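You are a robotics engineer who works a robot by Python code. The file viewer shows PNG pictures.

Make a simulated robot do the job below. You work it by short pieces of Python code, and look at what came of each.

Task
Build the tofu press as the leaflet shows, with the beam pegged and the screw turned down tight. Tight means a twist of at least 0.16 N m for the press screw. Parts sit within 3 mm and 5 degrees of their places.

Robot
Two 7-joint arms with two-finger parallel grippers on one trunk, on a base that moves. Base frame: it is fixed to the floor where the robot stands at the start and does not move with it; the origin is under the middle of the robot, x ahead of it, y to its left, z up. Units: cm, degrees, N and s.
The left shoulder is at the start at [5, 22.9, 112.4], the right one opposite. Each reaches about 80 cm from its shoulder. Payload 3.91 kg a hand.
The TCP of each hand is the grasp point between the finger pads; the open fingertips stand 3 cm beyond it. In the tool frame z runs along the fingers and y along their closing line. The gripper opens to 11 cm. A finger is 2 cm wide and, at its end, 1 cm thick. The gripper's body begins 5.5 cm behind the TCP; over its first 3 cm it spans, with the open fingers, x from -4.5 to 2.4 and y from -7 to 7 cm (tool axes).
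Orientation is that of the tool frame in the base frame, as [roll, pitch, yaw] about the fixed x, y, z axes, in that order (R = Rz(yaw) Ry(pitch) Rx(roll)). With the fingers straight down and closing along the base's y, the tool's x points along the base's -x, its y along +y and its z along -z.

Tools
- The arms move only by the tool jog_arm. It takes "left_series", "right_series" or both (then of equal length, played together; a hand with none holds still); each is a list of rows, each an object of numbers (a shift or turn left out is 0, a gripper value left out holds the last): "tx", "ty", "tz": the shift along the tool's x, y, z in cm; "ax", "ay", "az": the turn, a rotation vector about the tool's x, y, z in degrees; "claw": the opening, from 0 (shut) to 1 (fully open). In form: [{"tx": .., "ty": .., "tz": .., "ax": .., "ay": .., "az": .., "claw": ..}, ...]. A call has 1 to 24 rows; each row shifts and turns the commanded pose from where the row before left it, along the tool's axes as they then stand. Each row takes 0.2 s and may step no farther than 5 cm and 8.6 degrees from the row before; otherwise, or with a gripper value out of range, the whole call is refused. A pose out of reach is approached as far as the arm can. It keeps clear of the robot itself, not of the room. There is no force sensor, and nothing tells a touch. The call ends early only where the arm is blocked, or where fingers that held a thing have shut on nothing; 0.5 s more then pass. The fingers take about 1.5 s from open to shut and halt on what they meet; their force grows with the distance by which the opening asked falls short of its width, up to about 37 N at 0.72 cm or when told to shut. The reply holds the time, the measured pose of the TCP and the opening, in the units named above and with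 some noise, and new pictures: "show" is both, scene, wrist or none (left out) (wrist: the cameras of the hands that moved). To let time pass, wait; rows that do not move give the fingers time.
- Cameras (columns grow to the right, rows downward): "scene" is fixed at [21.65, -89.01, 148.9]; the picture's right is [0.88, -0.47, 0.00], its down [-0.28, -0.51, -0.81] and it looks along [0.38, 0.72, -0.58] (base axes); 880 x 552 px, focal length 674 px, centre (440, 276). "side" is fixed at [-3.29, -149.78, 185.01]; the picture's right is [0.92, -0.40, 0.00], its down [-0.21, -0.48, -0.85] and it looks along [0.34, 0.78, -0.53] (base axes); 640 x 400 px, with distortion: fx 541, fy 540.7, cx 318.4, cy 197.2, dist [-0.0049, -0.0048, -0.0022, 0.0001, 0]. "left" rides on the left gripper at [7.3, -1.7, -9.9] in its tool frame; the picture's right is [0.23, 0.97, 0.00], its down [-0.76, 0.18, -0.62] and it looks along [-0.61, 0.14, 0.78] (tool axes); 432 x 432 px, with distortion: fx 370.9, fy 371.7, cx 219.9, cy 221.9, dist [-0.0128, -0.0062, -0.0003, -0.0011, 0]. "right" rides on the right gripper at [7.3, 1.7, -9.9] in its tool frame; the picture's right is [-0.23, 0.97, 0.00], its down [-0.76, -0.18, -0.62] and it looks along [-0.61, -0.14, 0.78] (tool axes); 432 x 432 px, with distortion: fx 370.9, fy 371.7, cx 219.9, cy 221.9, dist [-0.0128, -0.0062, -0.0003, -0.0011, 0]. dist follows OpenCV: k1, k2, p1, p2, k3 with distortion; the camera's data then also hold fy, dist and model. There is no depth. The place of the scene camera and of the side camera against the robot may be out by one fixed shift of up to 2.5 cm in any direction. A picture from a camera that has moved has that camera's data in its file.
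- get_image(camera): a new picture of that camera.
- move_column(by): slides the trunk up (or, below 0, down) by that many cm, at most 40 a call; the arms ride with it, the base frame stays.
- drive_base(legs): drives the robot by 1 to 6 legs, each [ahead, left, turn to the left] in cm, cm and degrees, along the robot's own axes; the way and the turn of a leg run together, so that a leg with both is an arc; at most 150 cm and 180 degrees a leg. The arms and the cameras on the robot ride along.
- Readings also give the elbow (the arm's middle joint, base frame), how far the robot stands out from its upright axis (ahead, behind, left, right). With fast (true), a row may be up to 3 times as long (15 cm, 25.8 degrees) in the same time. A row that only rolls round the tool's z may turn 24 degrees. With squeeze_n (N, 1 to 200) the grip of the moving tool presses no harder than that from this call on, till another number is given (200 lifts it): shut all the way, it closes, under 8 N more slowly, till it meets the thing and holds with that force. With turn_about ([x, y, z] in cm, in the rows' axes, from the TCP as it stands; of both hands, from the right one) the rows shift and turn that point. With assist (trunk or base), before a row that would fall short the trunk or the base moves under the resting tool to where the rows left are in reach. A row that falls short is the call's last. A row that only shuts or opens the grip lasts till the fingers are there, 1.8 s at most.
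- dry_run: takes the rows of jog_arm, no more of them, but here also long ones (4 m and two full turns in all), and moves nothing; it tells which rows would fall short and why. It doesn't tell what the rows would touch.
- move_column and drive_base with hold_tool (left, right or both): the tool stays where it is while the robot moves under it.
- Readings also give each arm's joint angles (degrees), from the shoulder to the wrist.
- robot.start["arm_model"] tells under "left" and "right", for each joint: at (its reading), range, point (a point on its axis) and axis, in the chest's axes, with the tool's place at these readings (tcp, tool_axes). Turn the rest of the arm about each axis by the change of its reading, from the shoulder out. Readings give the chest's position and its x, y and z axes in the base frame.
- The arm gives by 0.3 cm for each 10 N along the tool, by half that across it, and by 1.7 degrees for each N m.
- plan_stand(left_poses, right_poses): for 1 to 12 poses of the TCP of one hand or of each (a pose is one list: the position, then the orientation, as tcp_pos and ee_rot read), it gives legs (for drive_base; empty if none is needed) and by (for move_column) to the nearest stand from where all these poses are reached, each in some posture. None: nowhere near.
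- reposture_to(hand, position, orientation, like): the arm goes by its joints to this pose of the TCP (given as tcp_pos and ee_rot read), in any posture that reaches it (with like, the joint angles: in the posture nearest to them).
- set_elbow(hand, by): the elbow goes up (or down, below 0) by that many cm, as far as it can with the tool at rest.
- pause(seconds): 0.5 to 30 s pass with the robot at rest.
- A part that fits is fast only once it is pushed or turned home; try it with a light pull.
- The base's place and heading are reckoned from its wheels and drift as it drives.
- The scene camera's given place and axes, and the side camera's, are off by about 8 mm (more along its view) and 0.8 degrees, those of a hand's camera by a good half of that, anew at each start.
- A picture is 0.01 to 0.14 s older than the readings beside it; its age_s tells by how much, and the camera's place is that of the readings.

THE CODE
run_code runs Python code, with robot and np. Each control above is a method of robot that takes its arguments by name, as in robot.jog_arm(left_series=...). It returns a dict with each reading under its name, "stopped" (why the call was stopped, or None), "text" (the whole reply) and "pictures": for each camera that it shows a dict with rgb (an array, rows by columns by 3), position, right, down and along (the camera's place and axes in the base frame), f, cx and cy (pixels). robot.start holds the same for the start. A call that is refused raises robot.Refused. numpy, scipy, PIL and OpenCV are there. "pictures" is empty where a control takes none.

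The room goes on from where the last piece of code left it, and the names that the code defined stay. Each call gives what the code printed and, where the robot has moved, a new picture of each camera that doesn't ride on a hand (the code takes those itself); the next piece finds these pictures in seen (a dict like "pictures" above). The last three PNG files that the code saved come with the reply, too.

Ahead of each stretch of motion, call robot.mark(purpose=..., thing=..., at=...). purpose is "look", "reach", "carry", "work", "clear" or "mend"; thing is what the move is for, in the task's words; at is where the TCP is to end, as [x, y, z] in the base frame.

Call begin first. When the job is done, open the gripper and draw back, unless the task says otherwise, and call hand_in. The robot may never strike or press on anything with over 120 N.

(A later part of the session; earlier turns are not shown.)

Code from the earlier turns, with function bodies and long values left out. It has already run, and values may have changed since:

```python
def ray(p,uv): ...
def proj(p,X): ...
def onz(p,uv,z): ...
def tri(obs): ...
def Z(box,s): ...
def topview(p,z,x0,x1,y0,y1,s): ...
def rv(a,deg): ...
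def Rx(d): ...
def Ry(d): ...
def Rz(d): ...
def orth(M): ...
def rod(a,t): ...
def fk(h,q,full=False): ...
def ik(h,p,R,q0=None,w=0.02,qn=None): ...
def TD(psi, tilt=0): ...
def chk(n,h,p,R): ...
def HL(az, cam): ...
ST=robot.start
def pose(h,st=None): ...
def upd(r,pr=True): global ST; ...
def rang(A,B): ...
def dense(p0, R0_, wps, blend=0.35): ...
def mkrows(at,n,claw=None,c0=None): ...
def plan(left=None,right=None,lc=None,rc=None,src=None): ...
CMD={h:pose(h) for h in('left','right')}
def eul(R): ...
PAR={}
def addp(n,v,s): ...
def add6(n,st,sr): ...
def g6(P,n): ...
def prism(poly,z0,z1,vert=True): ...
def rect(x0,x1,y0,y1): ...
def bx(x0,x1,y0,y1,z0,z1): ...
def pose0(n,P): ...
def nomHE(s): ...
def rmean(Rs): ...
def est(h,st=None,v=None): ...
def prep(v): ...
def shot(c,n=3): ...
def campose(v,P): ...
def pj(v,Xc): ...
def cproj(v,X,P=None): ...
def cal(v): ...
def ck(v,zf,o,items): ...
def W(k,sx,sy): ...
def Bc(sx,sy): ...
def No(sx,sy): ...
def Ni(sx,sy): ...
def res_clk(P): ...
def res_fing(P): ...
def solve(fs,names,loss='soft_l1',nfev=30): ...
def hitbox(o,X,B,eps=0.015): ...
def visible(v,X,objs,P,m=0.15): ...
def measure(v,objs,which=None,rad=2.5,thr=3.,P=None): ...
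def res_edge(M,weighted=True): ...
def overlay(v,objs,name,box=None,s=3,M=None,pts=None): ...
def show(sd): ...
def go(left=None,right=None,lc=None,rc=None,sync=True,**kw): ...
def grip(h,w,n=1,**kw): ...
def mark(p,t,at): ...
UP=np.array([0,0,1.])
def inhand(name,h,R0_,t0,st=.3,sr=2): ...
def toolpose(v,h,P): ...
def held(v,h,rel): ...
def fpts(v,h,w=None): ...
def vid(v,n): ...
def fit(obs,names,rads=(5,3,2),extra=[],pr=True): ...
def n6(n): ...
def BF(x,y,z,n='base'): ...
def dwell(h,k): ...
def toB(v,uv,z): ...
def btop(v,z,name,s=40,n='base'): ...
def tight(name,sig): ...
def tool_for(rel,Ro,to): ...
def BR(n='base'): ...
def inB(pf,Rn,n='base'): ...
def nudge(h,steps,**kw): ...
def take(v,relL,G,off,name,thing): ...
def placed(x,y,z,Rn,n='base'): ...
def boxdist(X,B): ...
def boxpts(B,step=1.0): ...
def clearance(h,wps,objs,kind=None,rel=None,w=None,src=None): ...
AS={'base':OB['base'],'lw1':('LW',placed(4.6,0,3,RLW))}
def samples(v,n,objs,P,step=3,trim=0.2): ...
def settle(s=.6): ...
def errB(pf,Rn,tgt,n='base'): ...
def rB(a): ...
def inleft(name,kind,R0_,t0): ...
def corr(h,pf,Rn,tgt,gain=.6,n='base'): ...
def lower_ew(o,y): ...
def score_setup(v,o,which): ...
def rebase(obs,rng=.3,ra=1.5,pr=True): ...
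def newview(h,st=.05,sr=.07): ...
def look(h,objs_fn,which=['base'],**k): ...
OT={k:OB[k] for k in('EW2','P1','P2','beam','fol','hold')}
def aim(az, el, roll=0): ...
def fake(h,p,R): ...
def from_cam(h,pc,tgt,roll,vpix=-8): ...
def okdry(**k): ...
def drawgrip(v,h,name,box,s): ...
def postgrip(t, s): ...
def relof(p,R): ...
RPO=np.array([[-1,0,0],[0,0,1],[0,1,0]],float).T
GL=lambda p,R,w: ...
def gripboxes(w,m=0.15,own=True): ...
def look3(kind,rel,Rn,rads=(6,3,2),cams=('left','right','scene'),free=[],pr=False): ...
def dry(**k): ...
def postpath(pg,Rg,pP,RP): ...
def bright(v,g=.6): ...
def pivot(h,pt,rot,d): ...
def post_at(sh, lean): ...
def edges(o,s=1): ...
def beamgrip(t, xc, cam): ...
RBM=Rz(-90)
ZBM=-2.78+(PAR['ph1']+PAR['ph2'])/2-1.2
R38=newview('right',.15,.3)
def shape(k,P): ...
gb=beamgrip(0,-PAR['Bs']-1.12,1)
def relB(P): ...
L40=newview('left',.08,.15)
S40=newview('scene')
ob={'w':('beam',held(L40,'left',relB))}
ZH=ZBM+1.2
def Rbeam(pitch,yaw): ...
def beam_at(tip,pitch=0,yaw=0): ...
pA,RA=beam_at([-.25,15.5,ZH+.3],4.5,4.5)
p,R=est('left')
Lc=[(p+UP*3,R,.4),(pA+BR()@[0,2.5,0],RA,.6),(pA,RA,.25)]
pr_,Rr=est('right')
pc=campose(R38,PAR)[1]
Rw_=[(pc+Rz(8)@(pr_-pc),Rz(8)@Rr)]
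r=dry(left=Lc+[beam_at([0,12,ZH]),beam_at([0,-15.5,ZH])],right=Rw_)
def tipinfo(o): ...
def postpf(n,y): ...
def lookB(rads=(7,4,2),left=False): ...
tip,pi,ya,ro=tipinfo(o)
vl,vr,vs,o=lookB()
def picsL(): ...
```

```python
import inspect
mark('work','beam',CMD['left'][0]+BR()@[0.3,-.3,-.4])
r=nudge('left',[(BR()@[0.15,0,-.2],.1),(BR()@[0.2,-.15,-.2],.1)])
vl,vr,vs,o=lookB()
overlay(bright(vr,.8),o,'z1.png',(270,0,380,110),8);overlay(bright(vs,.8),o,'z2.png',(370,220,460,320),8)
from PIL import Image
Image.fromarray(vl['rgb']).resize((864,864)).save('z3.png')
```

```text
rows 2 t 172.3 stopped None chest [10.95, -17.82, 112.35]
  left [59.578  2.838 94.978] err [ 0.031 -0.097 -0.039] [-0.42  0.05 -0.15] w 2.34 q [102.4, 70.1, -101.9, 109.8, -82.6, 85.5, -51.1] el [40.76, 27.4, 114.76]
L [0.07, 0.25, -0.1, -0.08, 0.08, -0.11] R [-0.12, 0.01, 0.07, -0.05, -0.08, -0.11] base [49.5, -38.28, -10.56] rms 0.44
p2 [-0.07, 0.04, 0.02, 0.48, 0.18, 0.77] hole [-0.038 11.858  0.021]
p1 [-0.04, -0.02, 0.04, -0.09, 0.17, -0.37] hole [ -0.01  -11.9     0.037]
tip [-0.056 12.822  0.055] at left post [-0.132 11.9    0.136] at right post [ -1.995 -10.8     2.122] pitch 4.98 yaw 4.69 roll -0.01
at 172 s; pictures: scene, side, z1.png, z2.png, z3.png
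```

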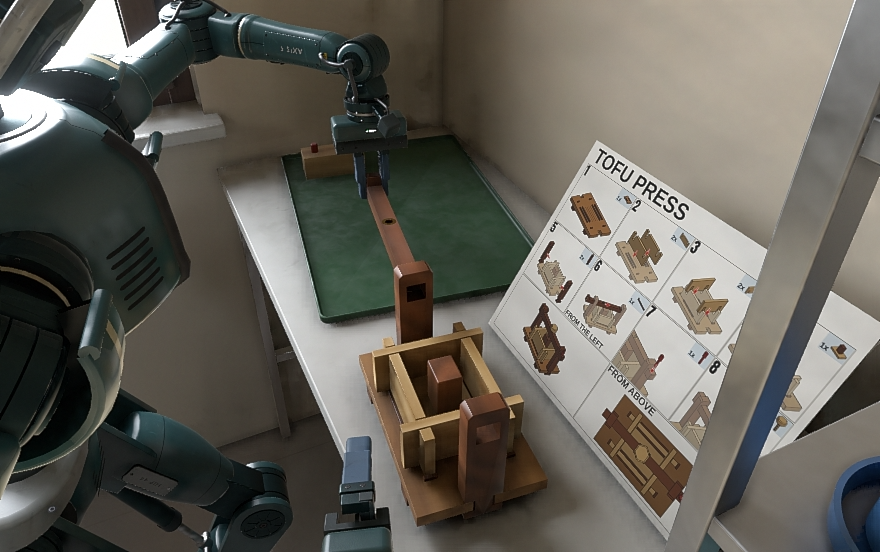

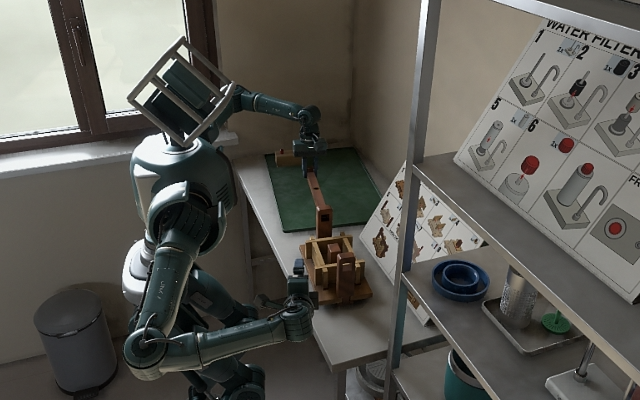

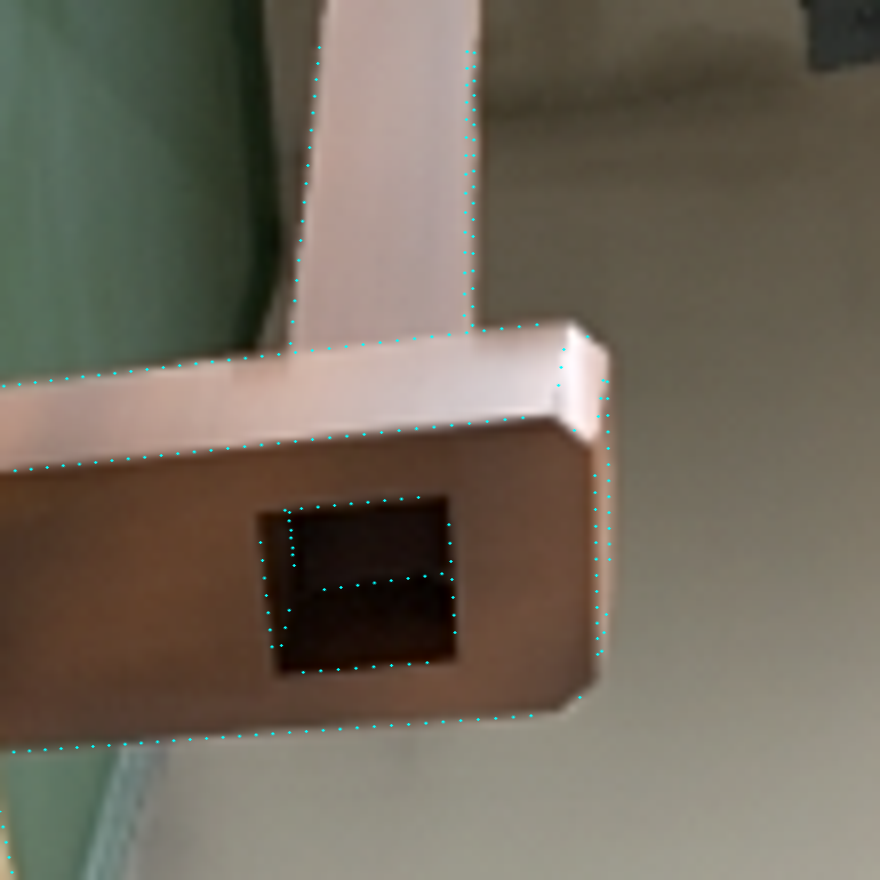

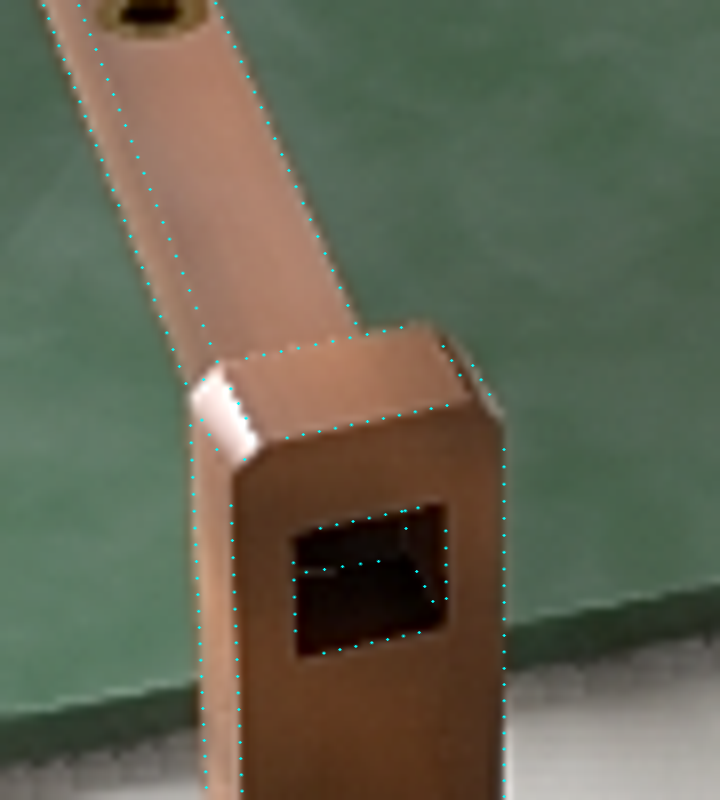

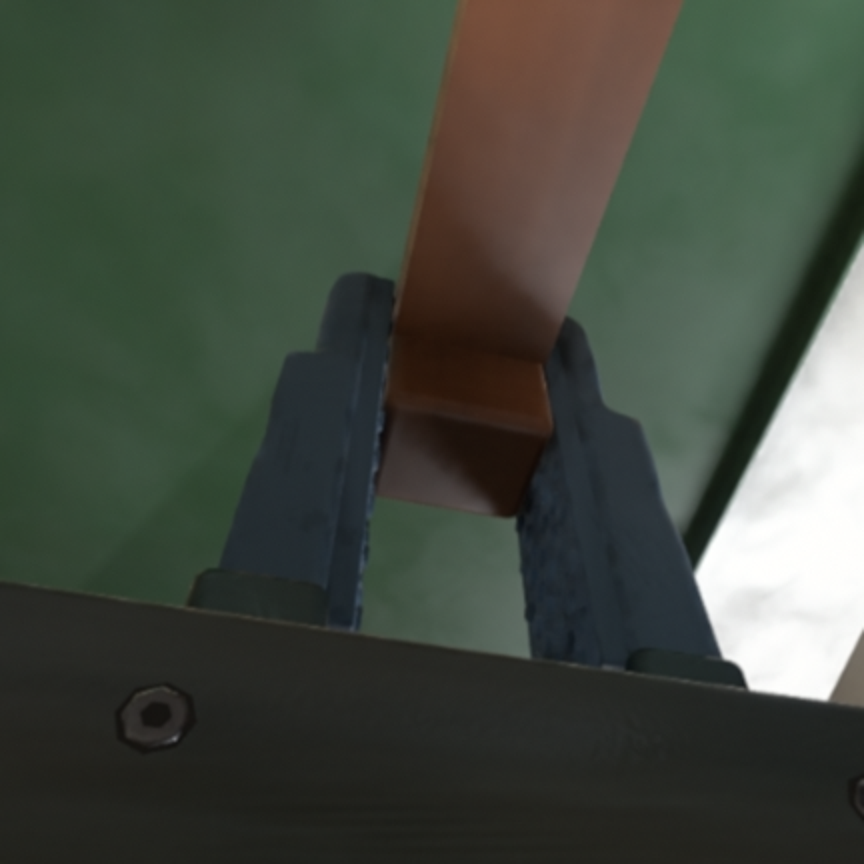

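```python
mark('work','beam',CMD['left'][0]+BR()@[0.05,-.45,-.05])
r=nudge('left',[(BR()@[0.1,-.05,-.1],.1),(BR()@[-.03,-.4,.03],.1)])
vl,vr,vs,o=lookB()
overlay(bright(vr,.6),o,'z1.png',(270,0,380,110),8);overlay(bright(vs,.6),o,'z2.png',(370,220,460,320),8)
```

```text
rows 2 t 173.1 stopped None chest [10.94, -17.81, 112.34]
  left [59.605  2.385 94.865] err [ 0.072 -0.094 -0.081] [-0.53  0.09 -0.28] w 2.34 q [102.1, 69.5, -101.9, 109.8, -82.6, 85.1, -50.7] el [40.83, 27.17, 114.73]
L [0.01, 0.1, -0.12, -0.3, -0.14, -0.25] R [-0.13, -0.0, 0.08, -0.06, -0.07, -0.1] base [49.5, -38.28, -10.56] rms 0.46
p2 [-0.08, 0.01, 0.04, 1.79, 0.22, 0.64] hole [-0.04  11.594  0.032]
p1 [-0.04, -0.02, 0.04, -0.1, 0.16, -0.39] hole [ -0.009 -11.9     0.039]
tip [-0.113 12.283  0.115] at left post [-0.146 11.9    0.15 ] at right post [ -2.115 -10.8     2.248] pitch 5.26 yaw 4.96 roll 0.25
at 173 s; pictures: scene, side, z1.png, z2.png
```

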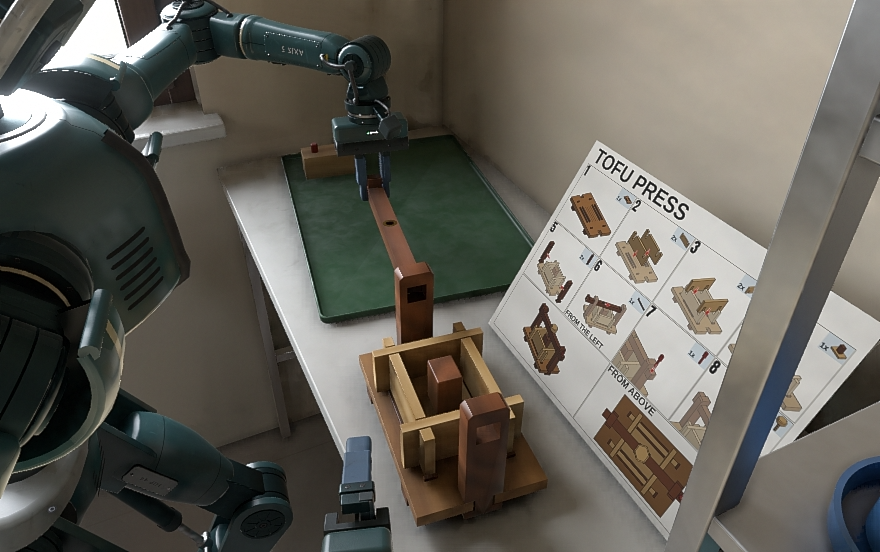

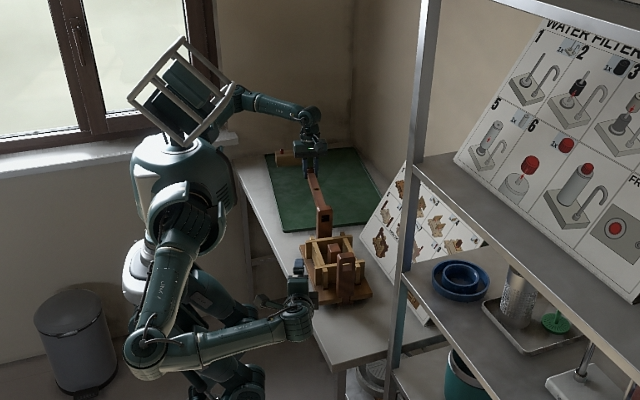

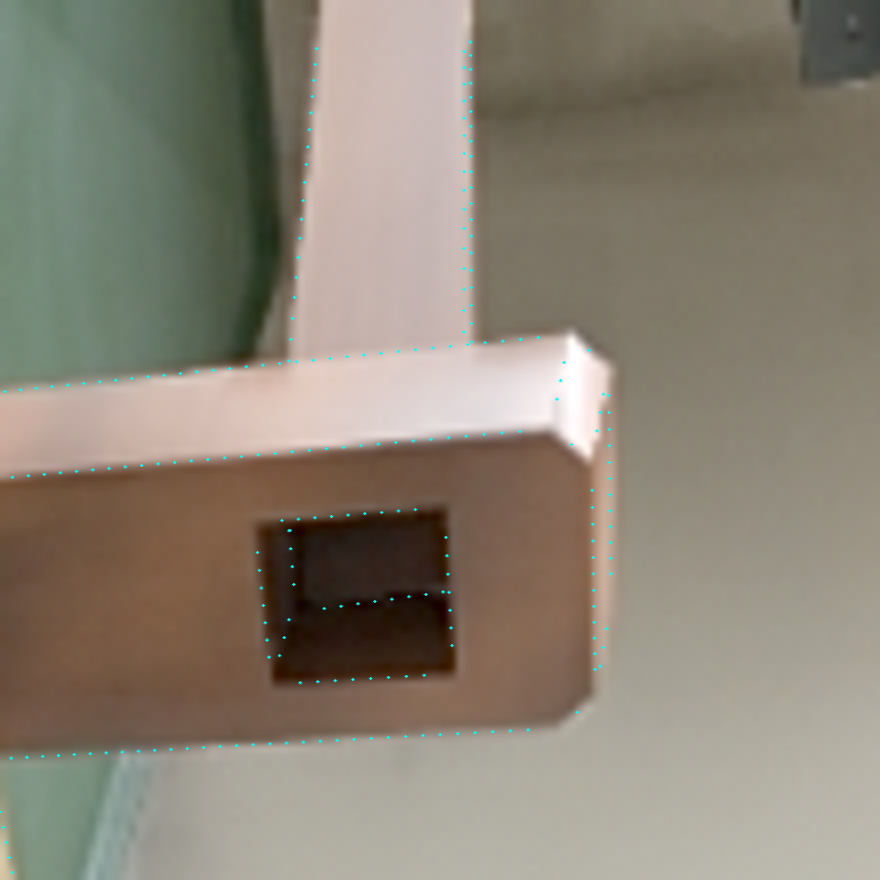

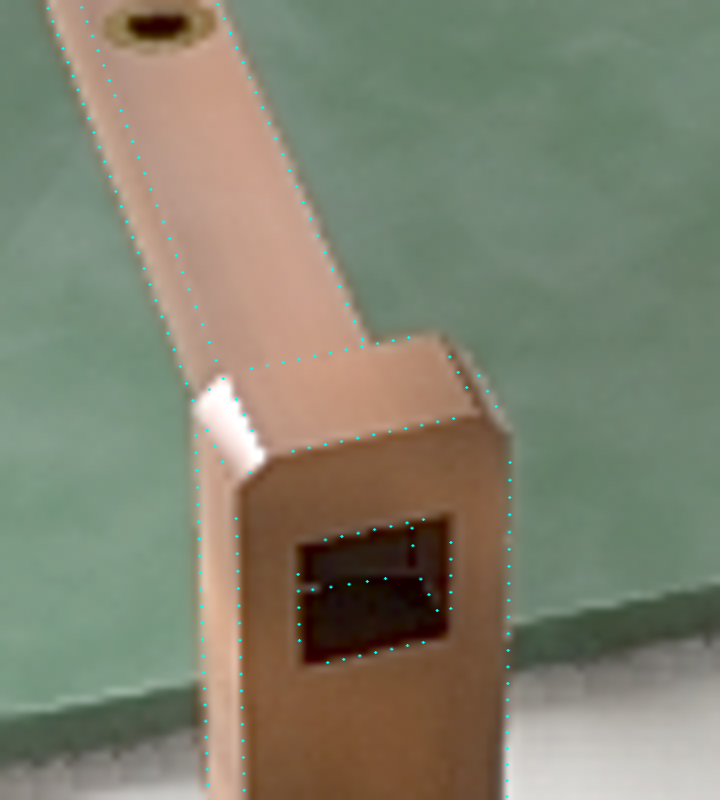

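```python
def beam_to(o,tipn,pitch=0,yaw=0):
    # tool pose that brings the seen beam to the wanted pose
    R,t=o['w'][1](PAR);Rn=BR()@Rbeam(pitch,yaw);tn=BF(*tipn)-Rn@[PAR['Bt'],0,1.2]
    dR=Rn@R.T;p,Rt=est('left');return dR@(p-t)+tn,dR@Rt
w1=beam_to(o,[-.07,12.2,ZH+.06],2.5,2.3);w2=beam_to(o,[-.04,11.9,ZH+.03]);w3=beam_to(o,[-.04,9.5,ZH+.03])
print(CMD['left'][0],w1[0],w2[0],w3[0])
mark('work','beam',w3[0])
r=go(left=[(*w1,.2),(*w2,.2),(*w3,.15)],sync=False)
vl,vr,vs,o=lookB()
overlay(bright(vr,.8),o,'z1.png',(270,0,380,110),8);overlay(bright(vs,.8),o,'z2.png',(370,220,460,320),8)
```

```text
[59.533  2.479 94.946] [58.308  2.629 96.238] [57.106  2.511 97.501] [56.666  0.152 97.501]
rows 8 t 175.2 stopped None chest [10.95, -17.82, 112.34]
  left [56.712  0.06  97.466] err [ 0.046 -0.092 -0.035] [ 0.03  0.09 -0.12] w 2.34 q [105.2, 66.3, -100.0, 116.7, -83.0, 91.5, -35.6] el [42.29, 26.15, 115.92]
L [0.05, 0.1, -0.02, -0.38, 0.13, -0.38] R [-0.13, 0.01, 0.08, -0.07, -0.07, -0.12] base [49.5, -38.28, -10.58] rms 0.47
p2 [-0.07, 0.03, 0.0, 1.51, 0.36, 0.51] hole [-0.009 11.657 -0.001]
p1 [-0.04, -0.02, 0.04, -0.15, 0.2, -0.37] hole [ -0.002 -11.898   0.037]
tip [-0.078  9.381  0.101] at left post [-0.068 11.9    0.095] at right post [ -0.156 -10.8     0.148] pitch 0.13 yaw 0.22 roll -0.36
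at 175 s; pictures: scene, side, z1.png, z2.png
```

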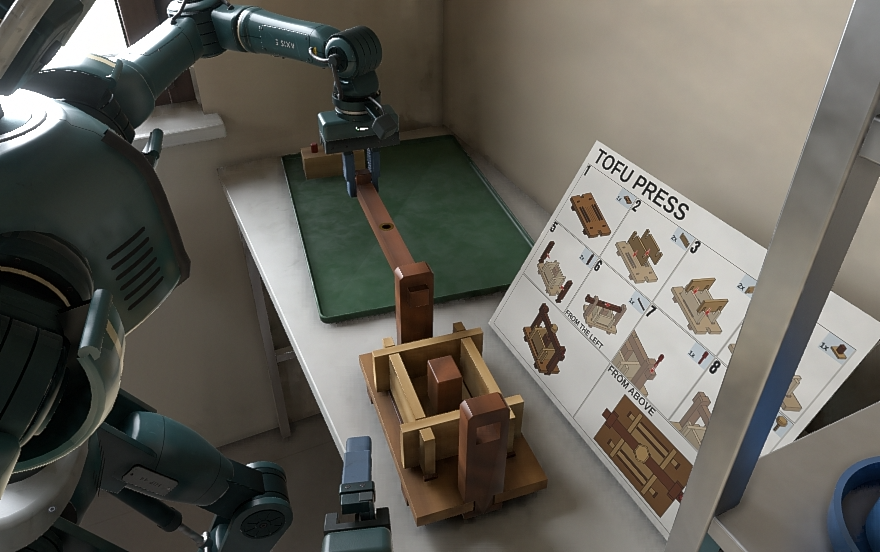

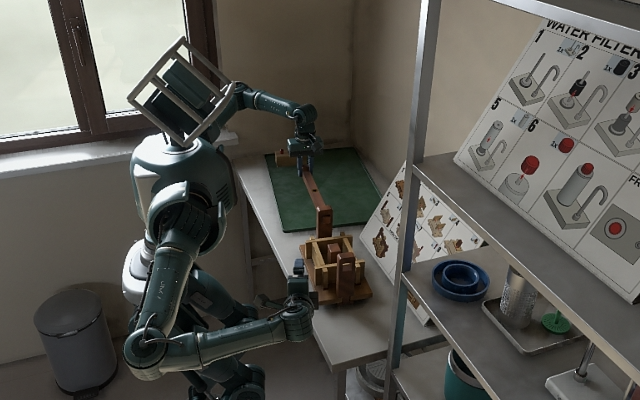

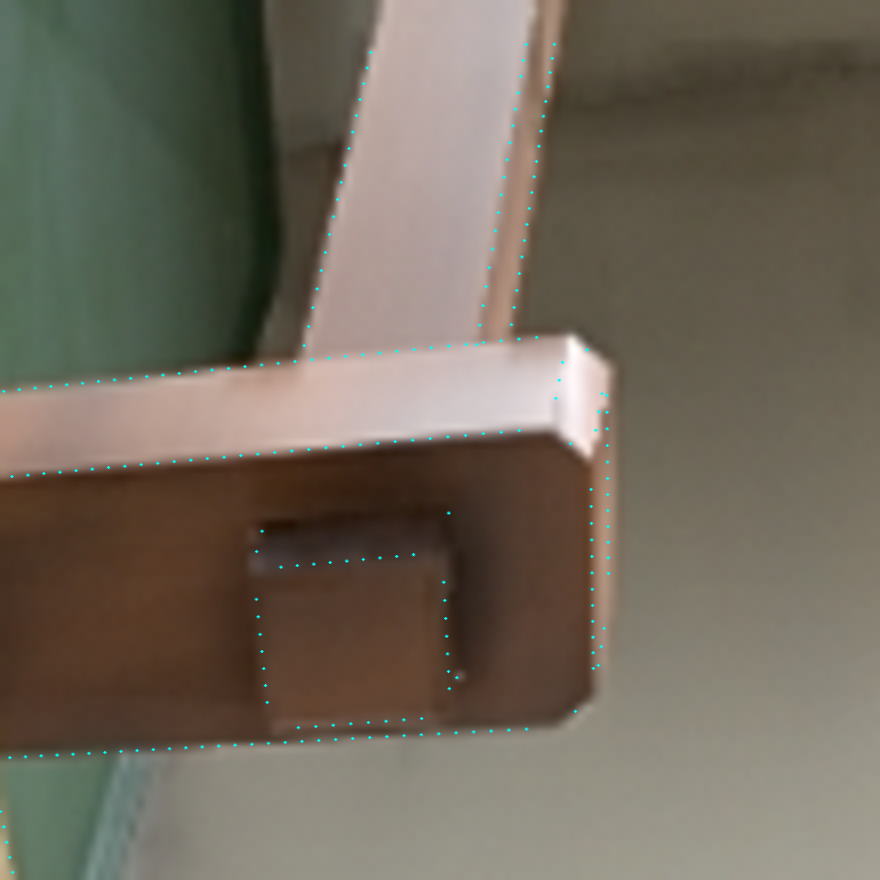

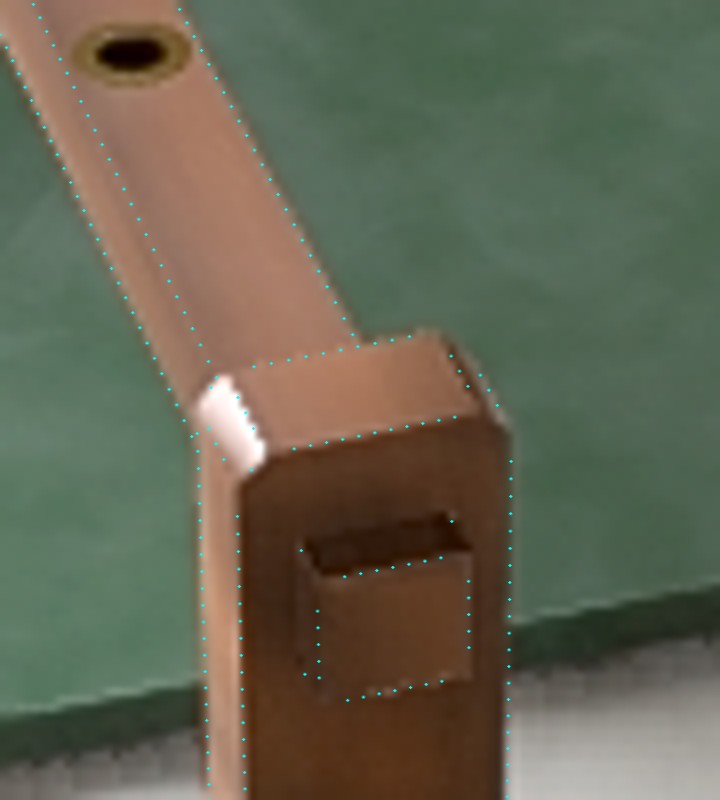

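```python
mark('work','beam',CMD['left'][0]+BR()@[0,-11,0])
r=nudge('left',[(BR()@[0,-11,0],.3)])
vl,vr,vs,o=lookB()
overlay(bright(vr,.8),o,'z1.png',(200,0,432,300),3);overlay(bright(vs,.8),o,'z2.png',(360,220,560,500),3)
```

```text
rows 9 t 177.5 stopped None chest [10.95, -17.82, 112.34]
  left [ 54.51  -10.836  97.392] err [-0.137 -0.174 -0.109] [-0.18  0.15  0.18] w 2.34 q [105.4, 47.6, -100.7, 115.4, -80.2, 86.8, -18.7] el [47.92, 18.25, 118.03]
L [0.11, 0.08, -0.01, -0.28, 0.25, -0.31] R [-0.12, -0.0, 0.05, -0.08, -0.08, -0.1] base [49.5, -38.28, -10.53] rms 0.43
p2 [-0.03, 0.02, -0.0, 1.65, 0.1, 0.32] hole [-0.014 11.62  -0.005]
p1 [-0.04, -0.01, 0.03, -0.09, 0.13, -0.37] hole [ -0.013 -11.894   0.03 ]
tip [ 0.03  -1.765  0.115] at left post [-0.002 11.9    0.046] at right post [  0.052 -10.8     0.16 ] pitch 0.29 yaw -0.14 roll -0.45
at 177 s; pictures: scene, side, z1.png, z2.png
```

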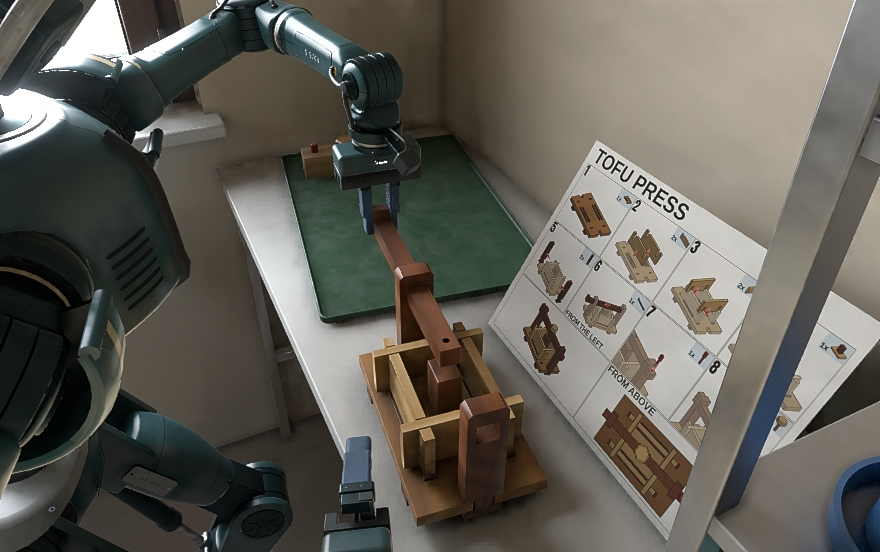

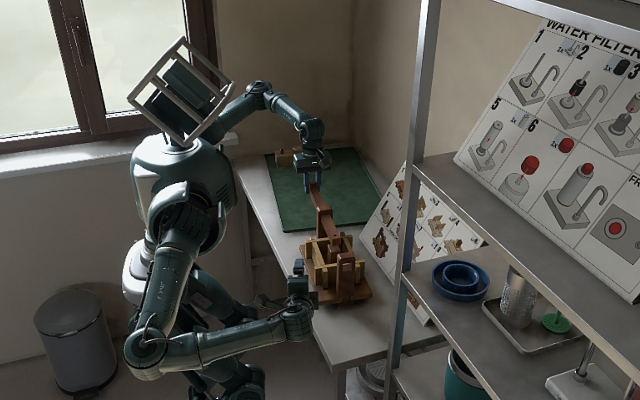

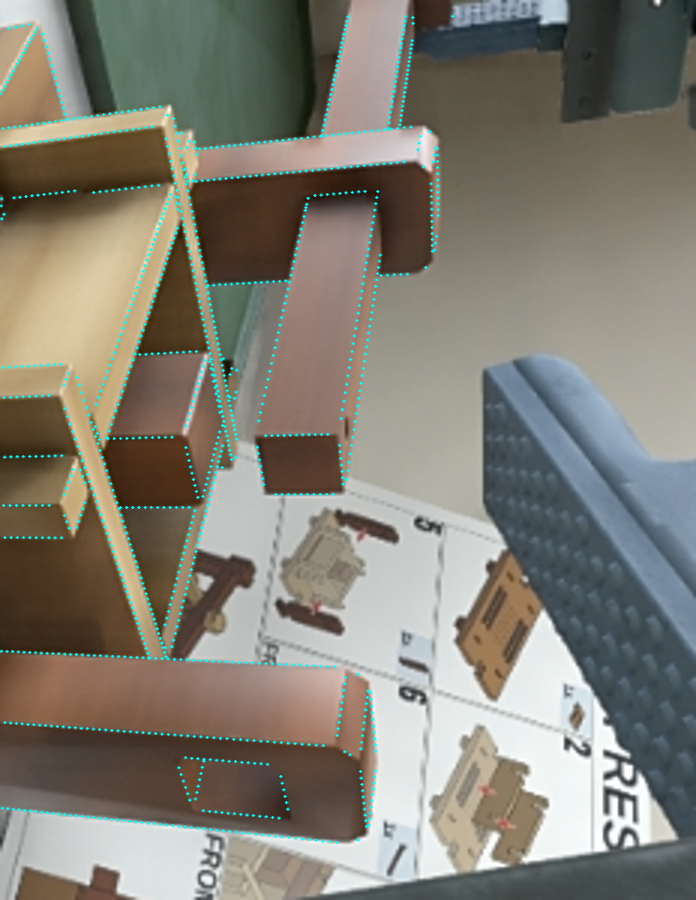

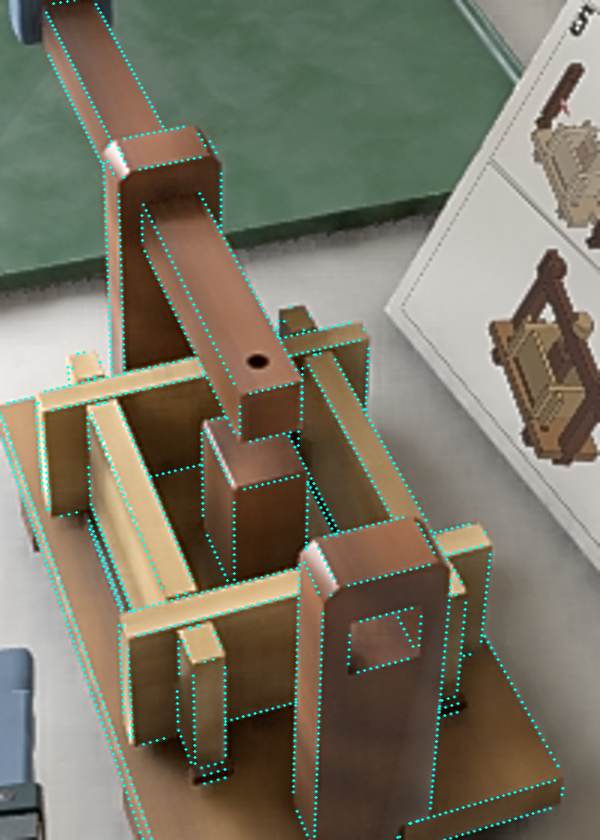

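```python
print(relB)
d,dR=pivot('left',BF(0,11.7,ZH),[.25,0,-.12],[0,-8.4,0])
mark('work','beam',CMD['left'][0]+d)
r=nudge('left',[(d,.3,dR)])
vl,vr,vs,o=lookB()
def picsR(): overlay(bright(vr,.8),o,'z1.png',(230,170,340,280),8);overlay(bright(vs,.8),o,'z2.png',(430,360,530,470),8)
picsR()
```

```text
<function relB at 0x7f5b7a112ca0>
rows 7 t 179.1 stopped None chest [10.92, -17.81, 112.34]
  left [ 53.148 -19.049  97.441] err [ 0.005 -0.114 -0.13 ] [-0.13  0.13  0.11] w 2.34 q [103.6, 32.3, -98.5, 108.5, -79.3, 86.1, -10.5] el [51.11, 10.68, 118.31]
L [0.06, 0.03, -0.02, -0.24, 0.27, -0.3] R [-0.14, -0.0, 0.04, -0.08, -0.12, -0.13] base [49.51, -38.28, -10.57] rms 0.50
p2 [-0.04, 0.0, 0.01, 1.75, 0.3, 0.45] hole [ 0.012 11.589  0.007]
p1 [-0.04, -0.02, 0.03, -0.14, 0.17, -0.37] hole [ -0.012 -11.898   0.031]
tip [  0.046 -10.129  -0.006] at left post [ 0.074 11.9    0.023] at right post [  0.045 -10.8    -0.007] pitch -0.07 yaw 0.07 roll -0.50
at 179 s; pictures: scene, side, z1.png, z2.png
```

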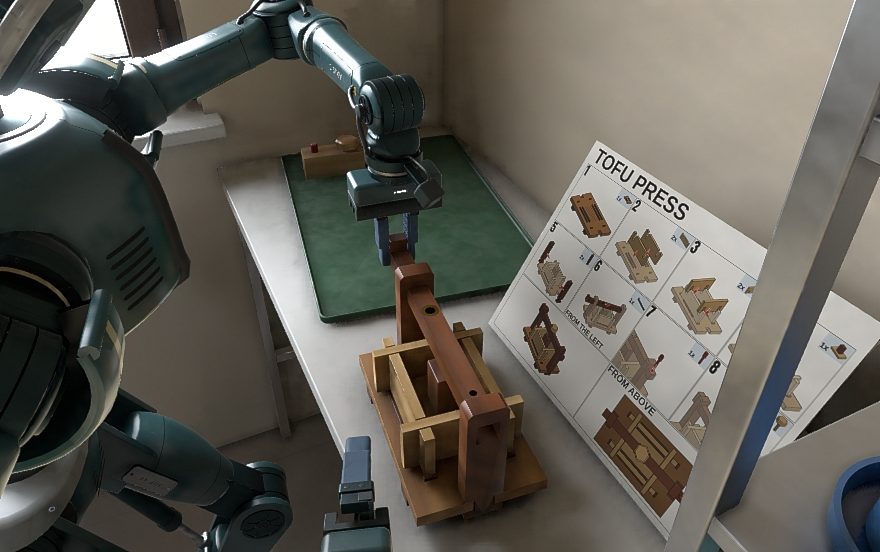

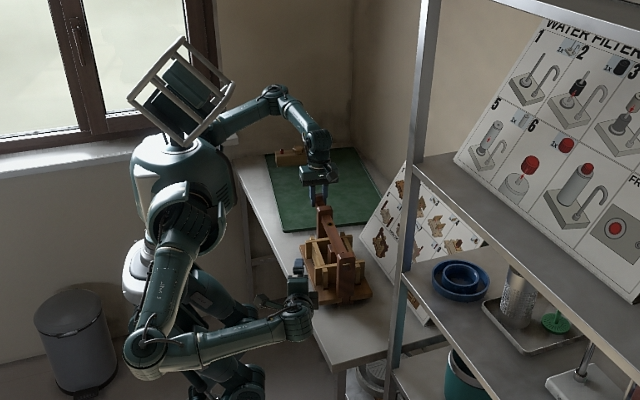

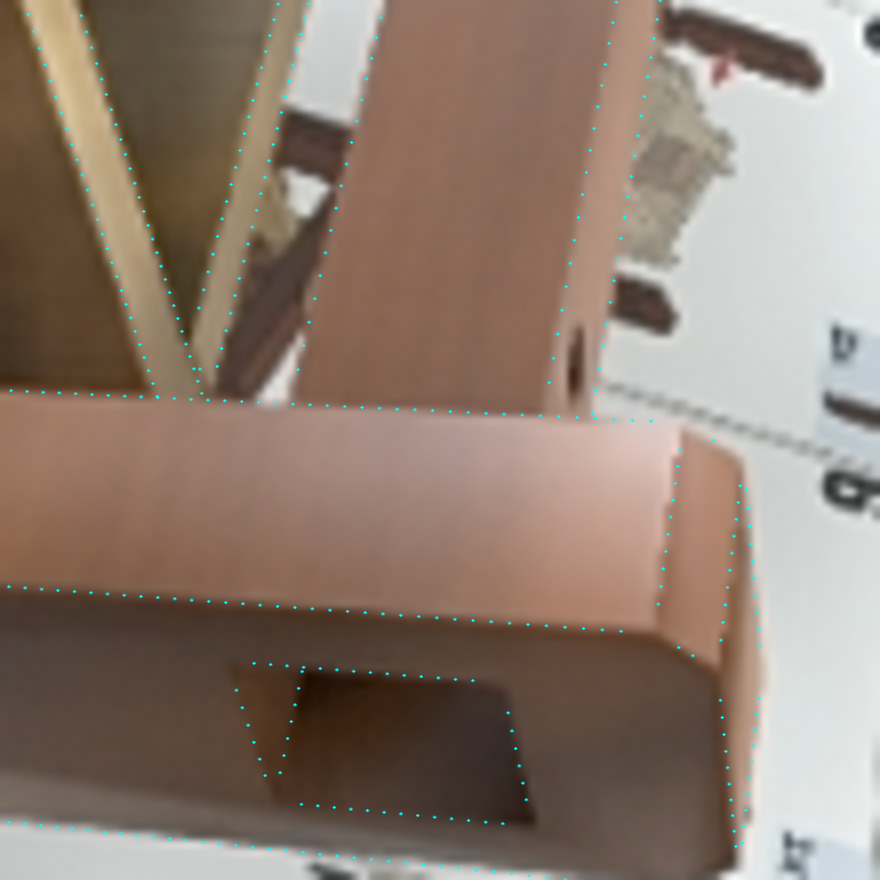

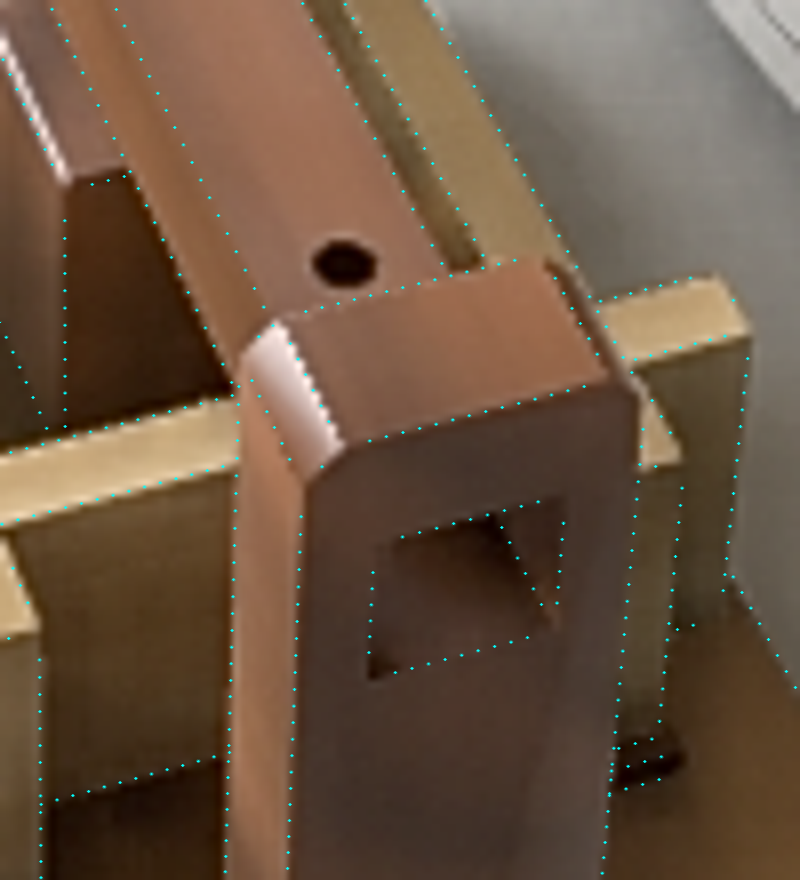

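```python
print(relB(PAR))
d,dR=pivot('left',BF(0,11.7,ZH),[-.13,0,-.1],[0,-.5,0])
mark('work','beam',CMD['left'][0]+2*d)
r=nudge('left',[(d,.1,dR),(BR()@[0,-.5,0],.06)])
vl,vr,vs,o=lookB();picsR()
```

```text
(array([[ 1.   ,  0.   , -0.007],
       [ 0.   , -1.   ,  0.   ],
       [-0.007,  0.   , -1.   ]]), array([14.257,  0.   ,  3.101]))
rows 3 t 180.0 stopped None chest [10.96, -17.84, 112.33]
  left [ 52.906 -20.09   97.362] err [-0.068 -0.175 -0.191] [0.06 0.13 0.06] w 2.34 q [103.4, 30.4, -98.3, 107.5, -79.2, 86.0, -9.7] el [51.48, 9.24, 118.64]
L [0.1, -0.01, 0.04, -0.21, 0.25, -0.2] R [-0.13, 0.02, 0.04, -0.04, -0.09, -0.15] base [49.51, -38.29, -10.6] rms 0.45
p2 [-0.04, 0.03, 0.01, -0.15, 0.2, 0.13] hole [-0.002 11.961  0.012]
p1 [-0.03, -0.07, 0.05, 2.09, 0.21, -0.22] hole [  0.007 -12.346   0.046]
tip [  0.029 -11.204  -0.033] at left post [ 0.06  11.9    0.027] at right post [  0.03  -10.8    -0.032] pitch -0.15 yaw 0.08 roll -0.51
at 180 s; pictures: scene, side, z1.png, z2.png
```

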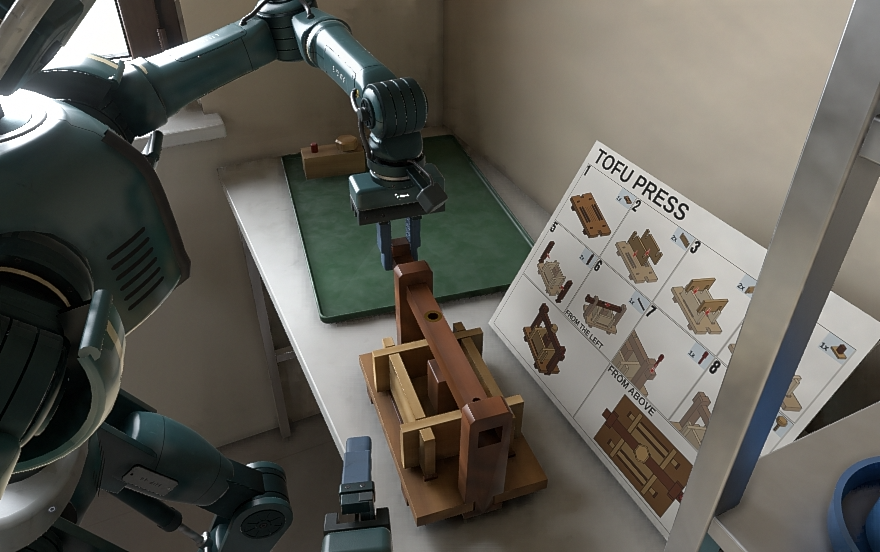

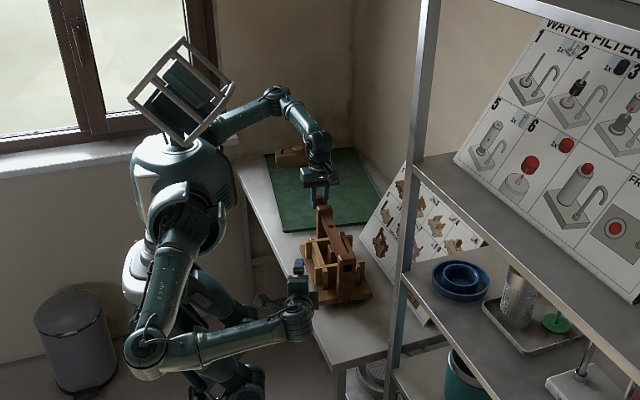

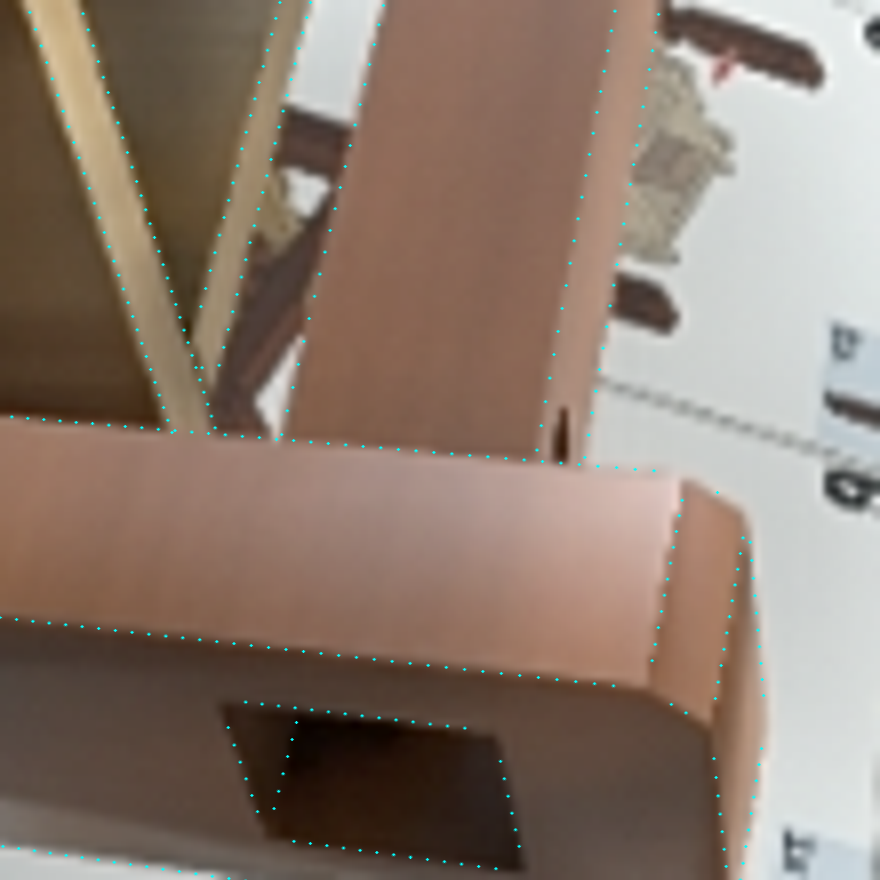

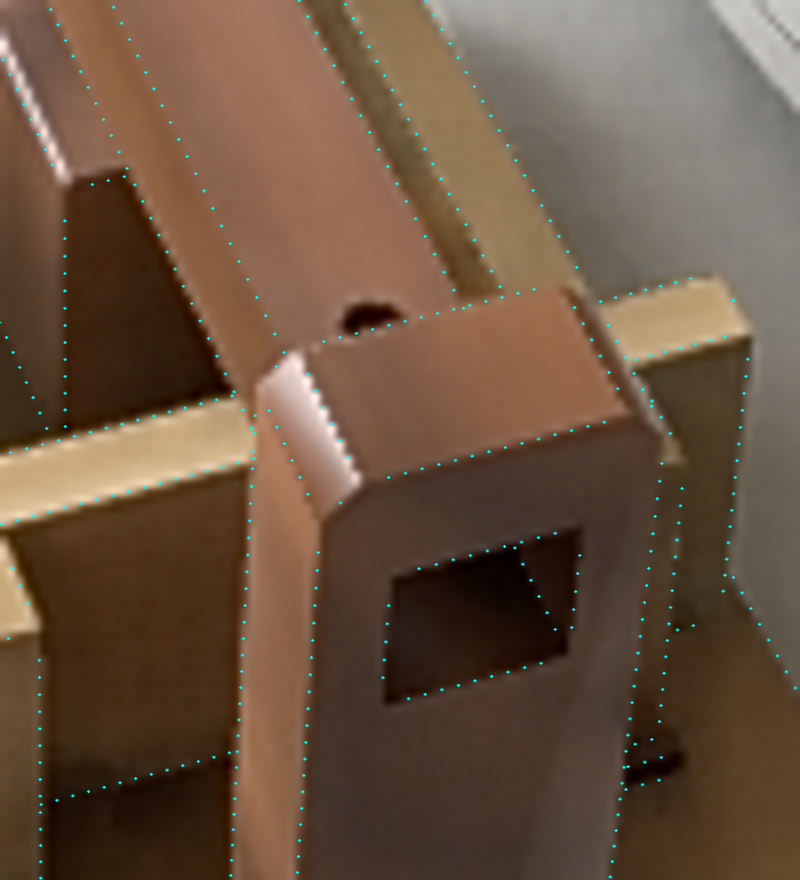

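```python
d,dR=pivot('left',BF(0,11.9,ZH),[-.45,0,0],[0,.1,0.02])
mark('work','beam',CMD['left'][0]+d)
r=nudge('left',[(d,.02,dR)])
vl,vr,vs,o=lookB();picsR()
```

```text
rows 3 t 181.1 stopped None chest [10.96, -17.83, 112.34]
  left [ 52.951 -19.947  97.407] err [-0.044 -0.145 -0.115] [ 0.21 -0.25  0.04] w 2.34 q [103.4, 30.9, -98.3, 108.0, -79.6, 85.7, -9.7] el [51.19, 9.87, 118.64]
L [0.07, 0.02, -0.03, -0.24, 0.24, -0.19] R [-0.13, 0.01, 0.03, -0.03, -0.08, -0.15] base [49.51, -38.29, -10.61] rms 0.45
p2 [-0.03, 0.04, 0.01, -0.21, 0.19, 0.04] hole [-0.001 11.973  0.008]
p1 [-0.03, -0.07, 0.02, 0.48, 0.19, -0.18] hole [  0.004 -12.053   0.024]
tip [  0.035 -11.046   0.032] at left post [ 0.058 11.9   -0.016] at right post [  0.036 -10.8     0.031] pitch 0.12 yaw 0.06 roll -0.16
at 181 s; pictures: scene, side, z1.png, z2.png
```

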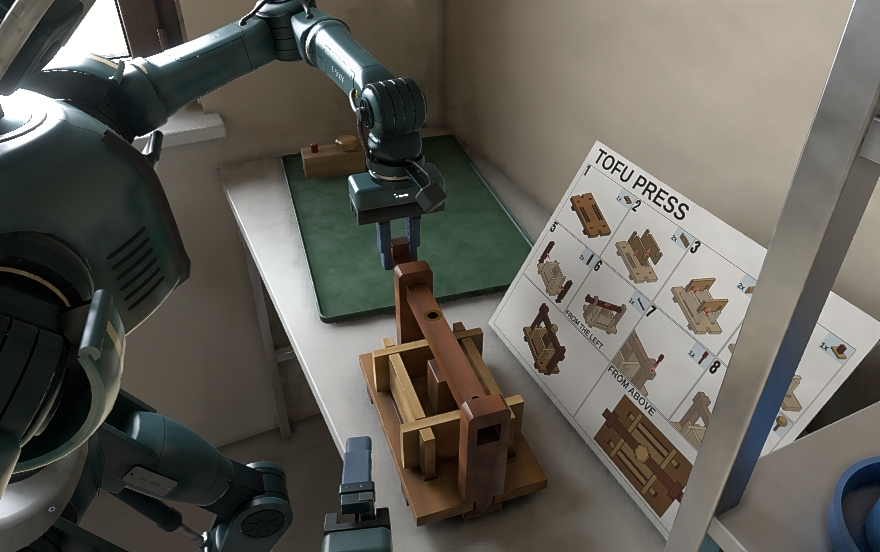

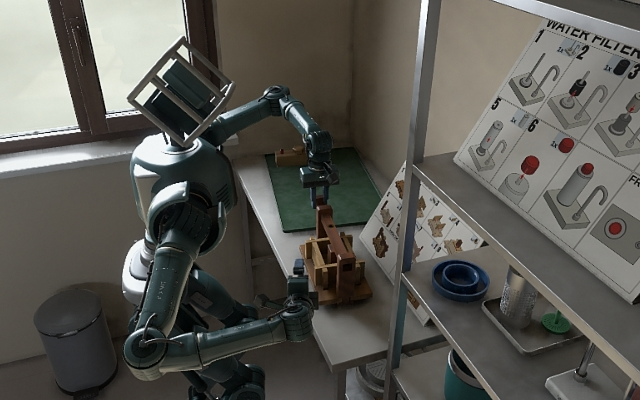

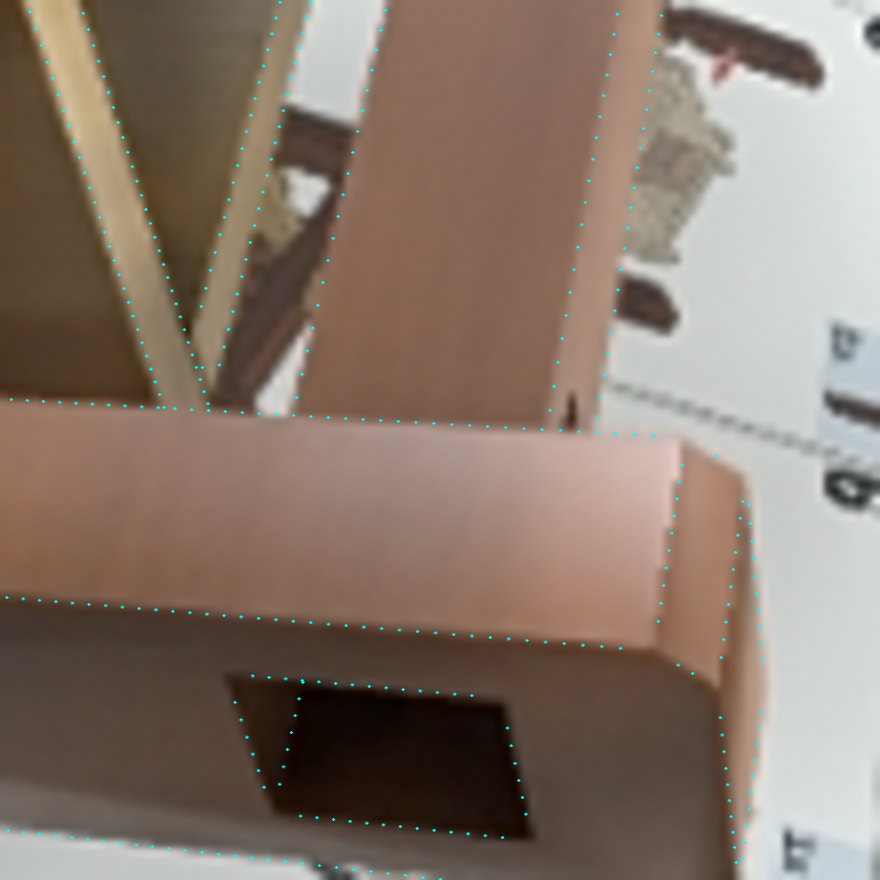

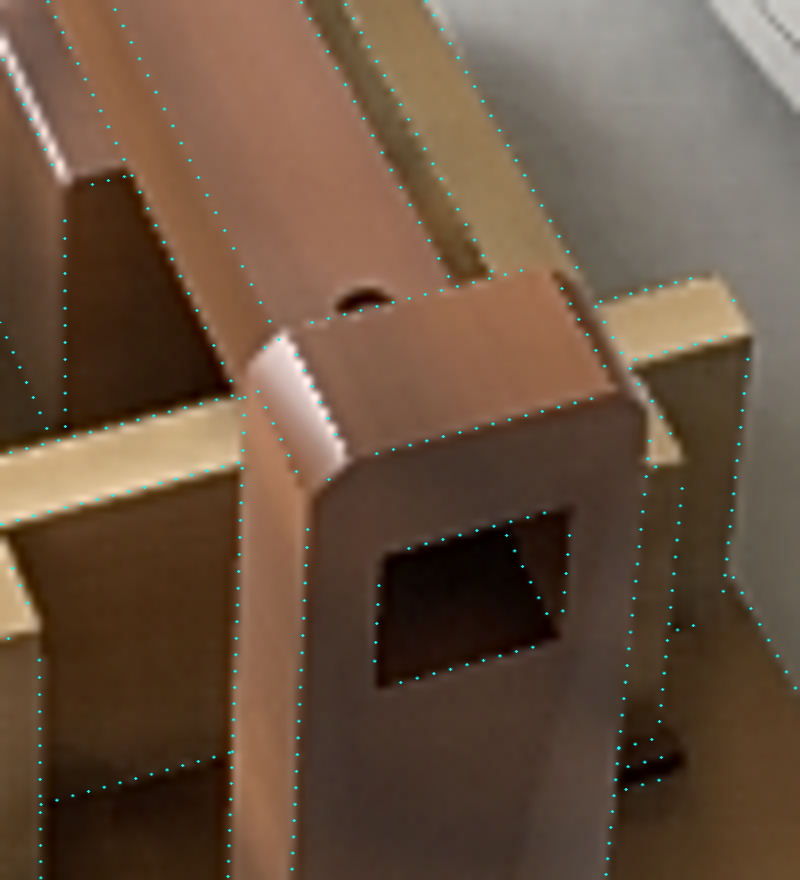

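```python
d=BR()@[0,-.5,0]
mark('work','beam',CMD['left'][0]+d)
r=nudge('left',[(d,.06)])
vl,vr,vs,o=lookB();picsR()
```

```text
rows 2 t 181.7 stopped None chest [10.96, -17.84, 112.34]
  left [ 52.874 -20.472  97.375] err [-0.029 -0.178 -0.147] [ 0.23 -0.26  0.03] w 2.34 q [103.3, 30.0, -98.2, 107.4, -79.6, 85.7, -9.4] el [51.61, 9.29, 118.58]
L [0.05, 0.01, 0.04, -0.17, 0.23, -0.12] R [-0.13, 0.02, 0.04, -0.03, -0.07, -0.14] base [49.5, -38.29, -10.6] rms 0.44
p2 [-0.03, 0.03, 0.01, -0.19, 0.23, 0.23] hole [ 0.011 11.968  0.011]
p1 [-0.03, -0.07, 0.01, -0.11, 0.17, -0.23] hole [  0.003 -11.948   0.014]
tip [  0.03  -11.558   0.032] at left post [ 0.05  11.9    0.003] at right post [  0.031 -10.8     0.031] pitch 0.07 yaw 0.05 roll -0.18
at 182 s; pictures: scene, side, z1.png, z2.png
```

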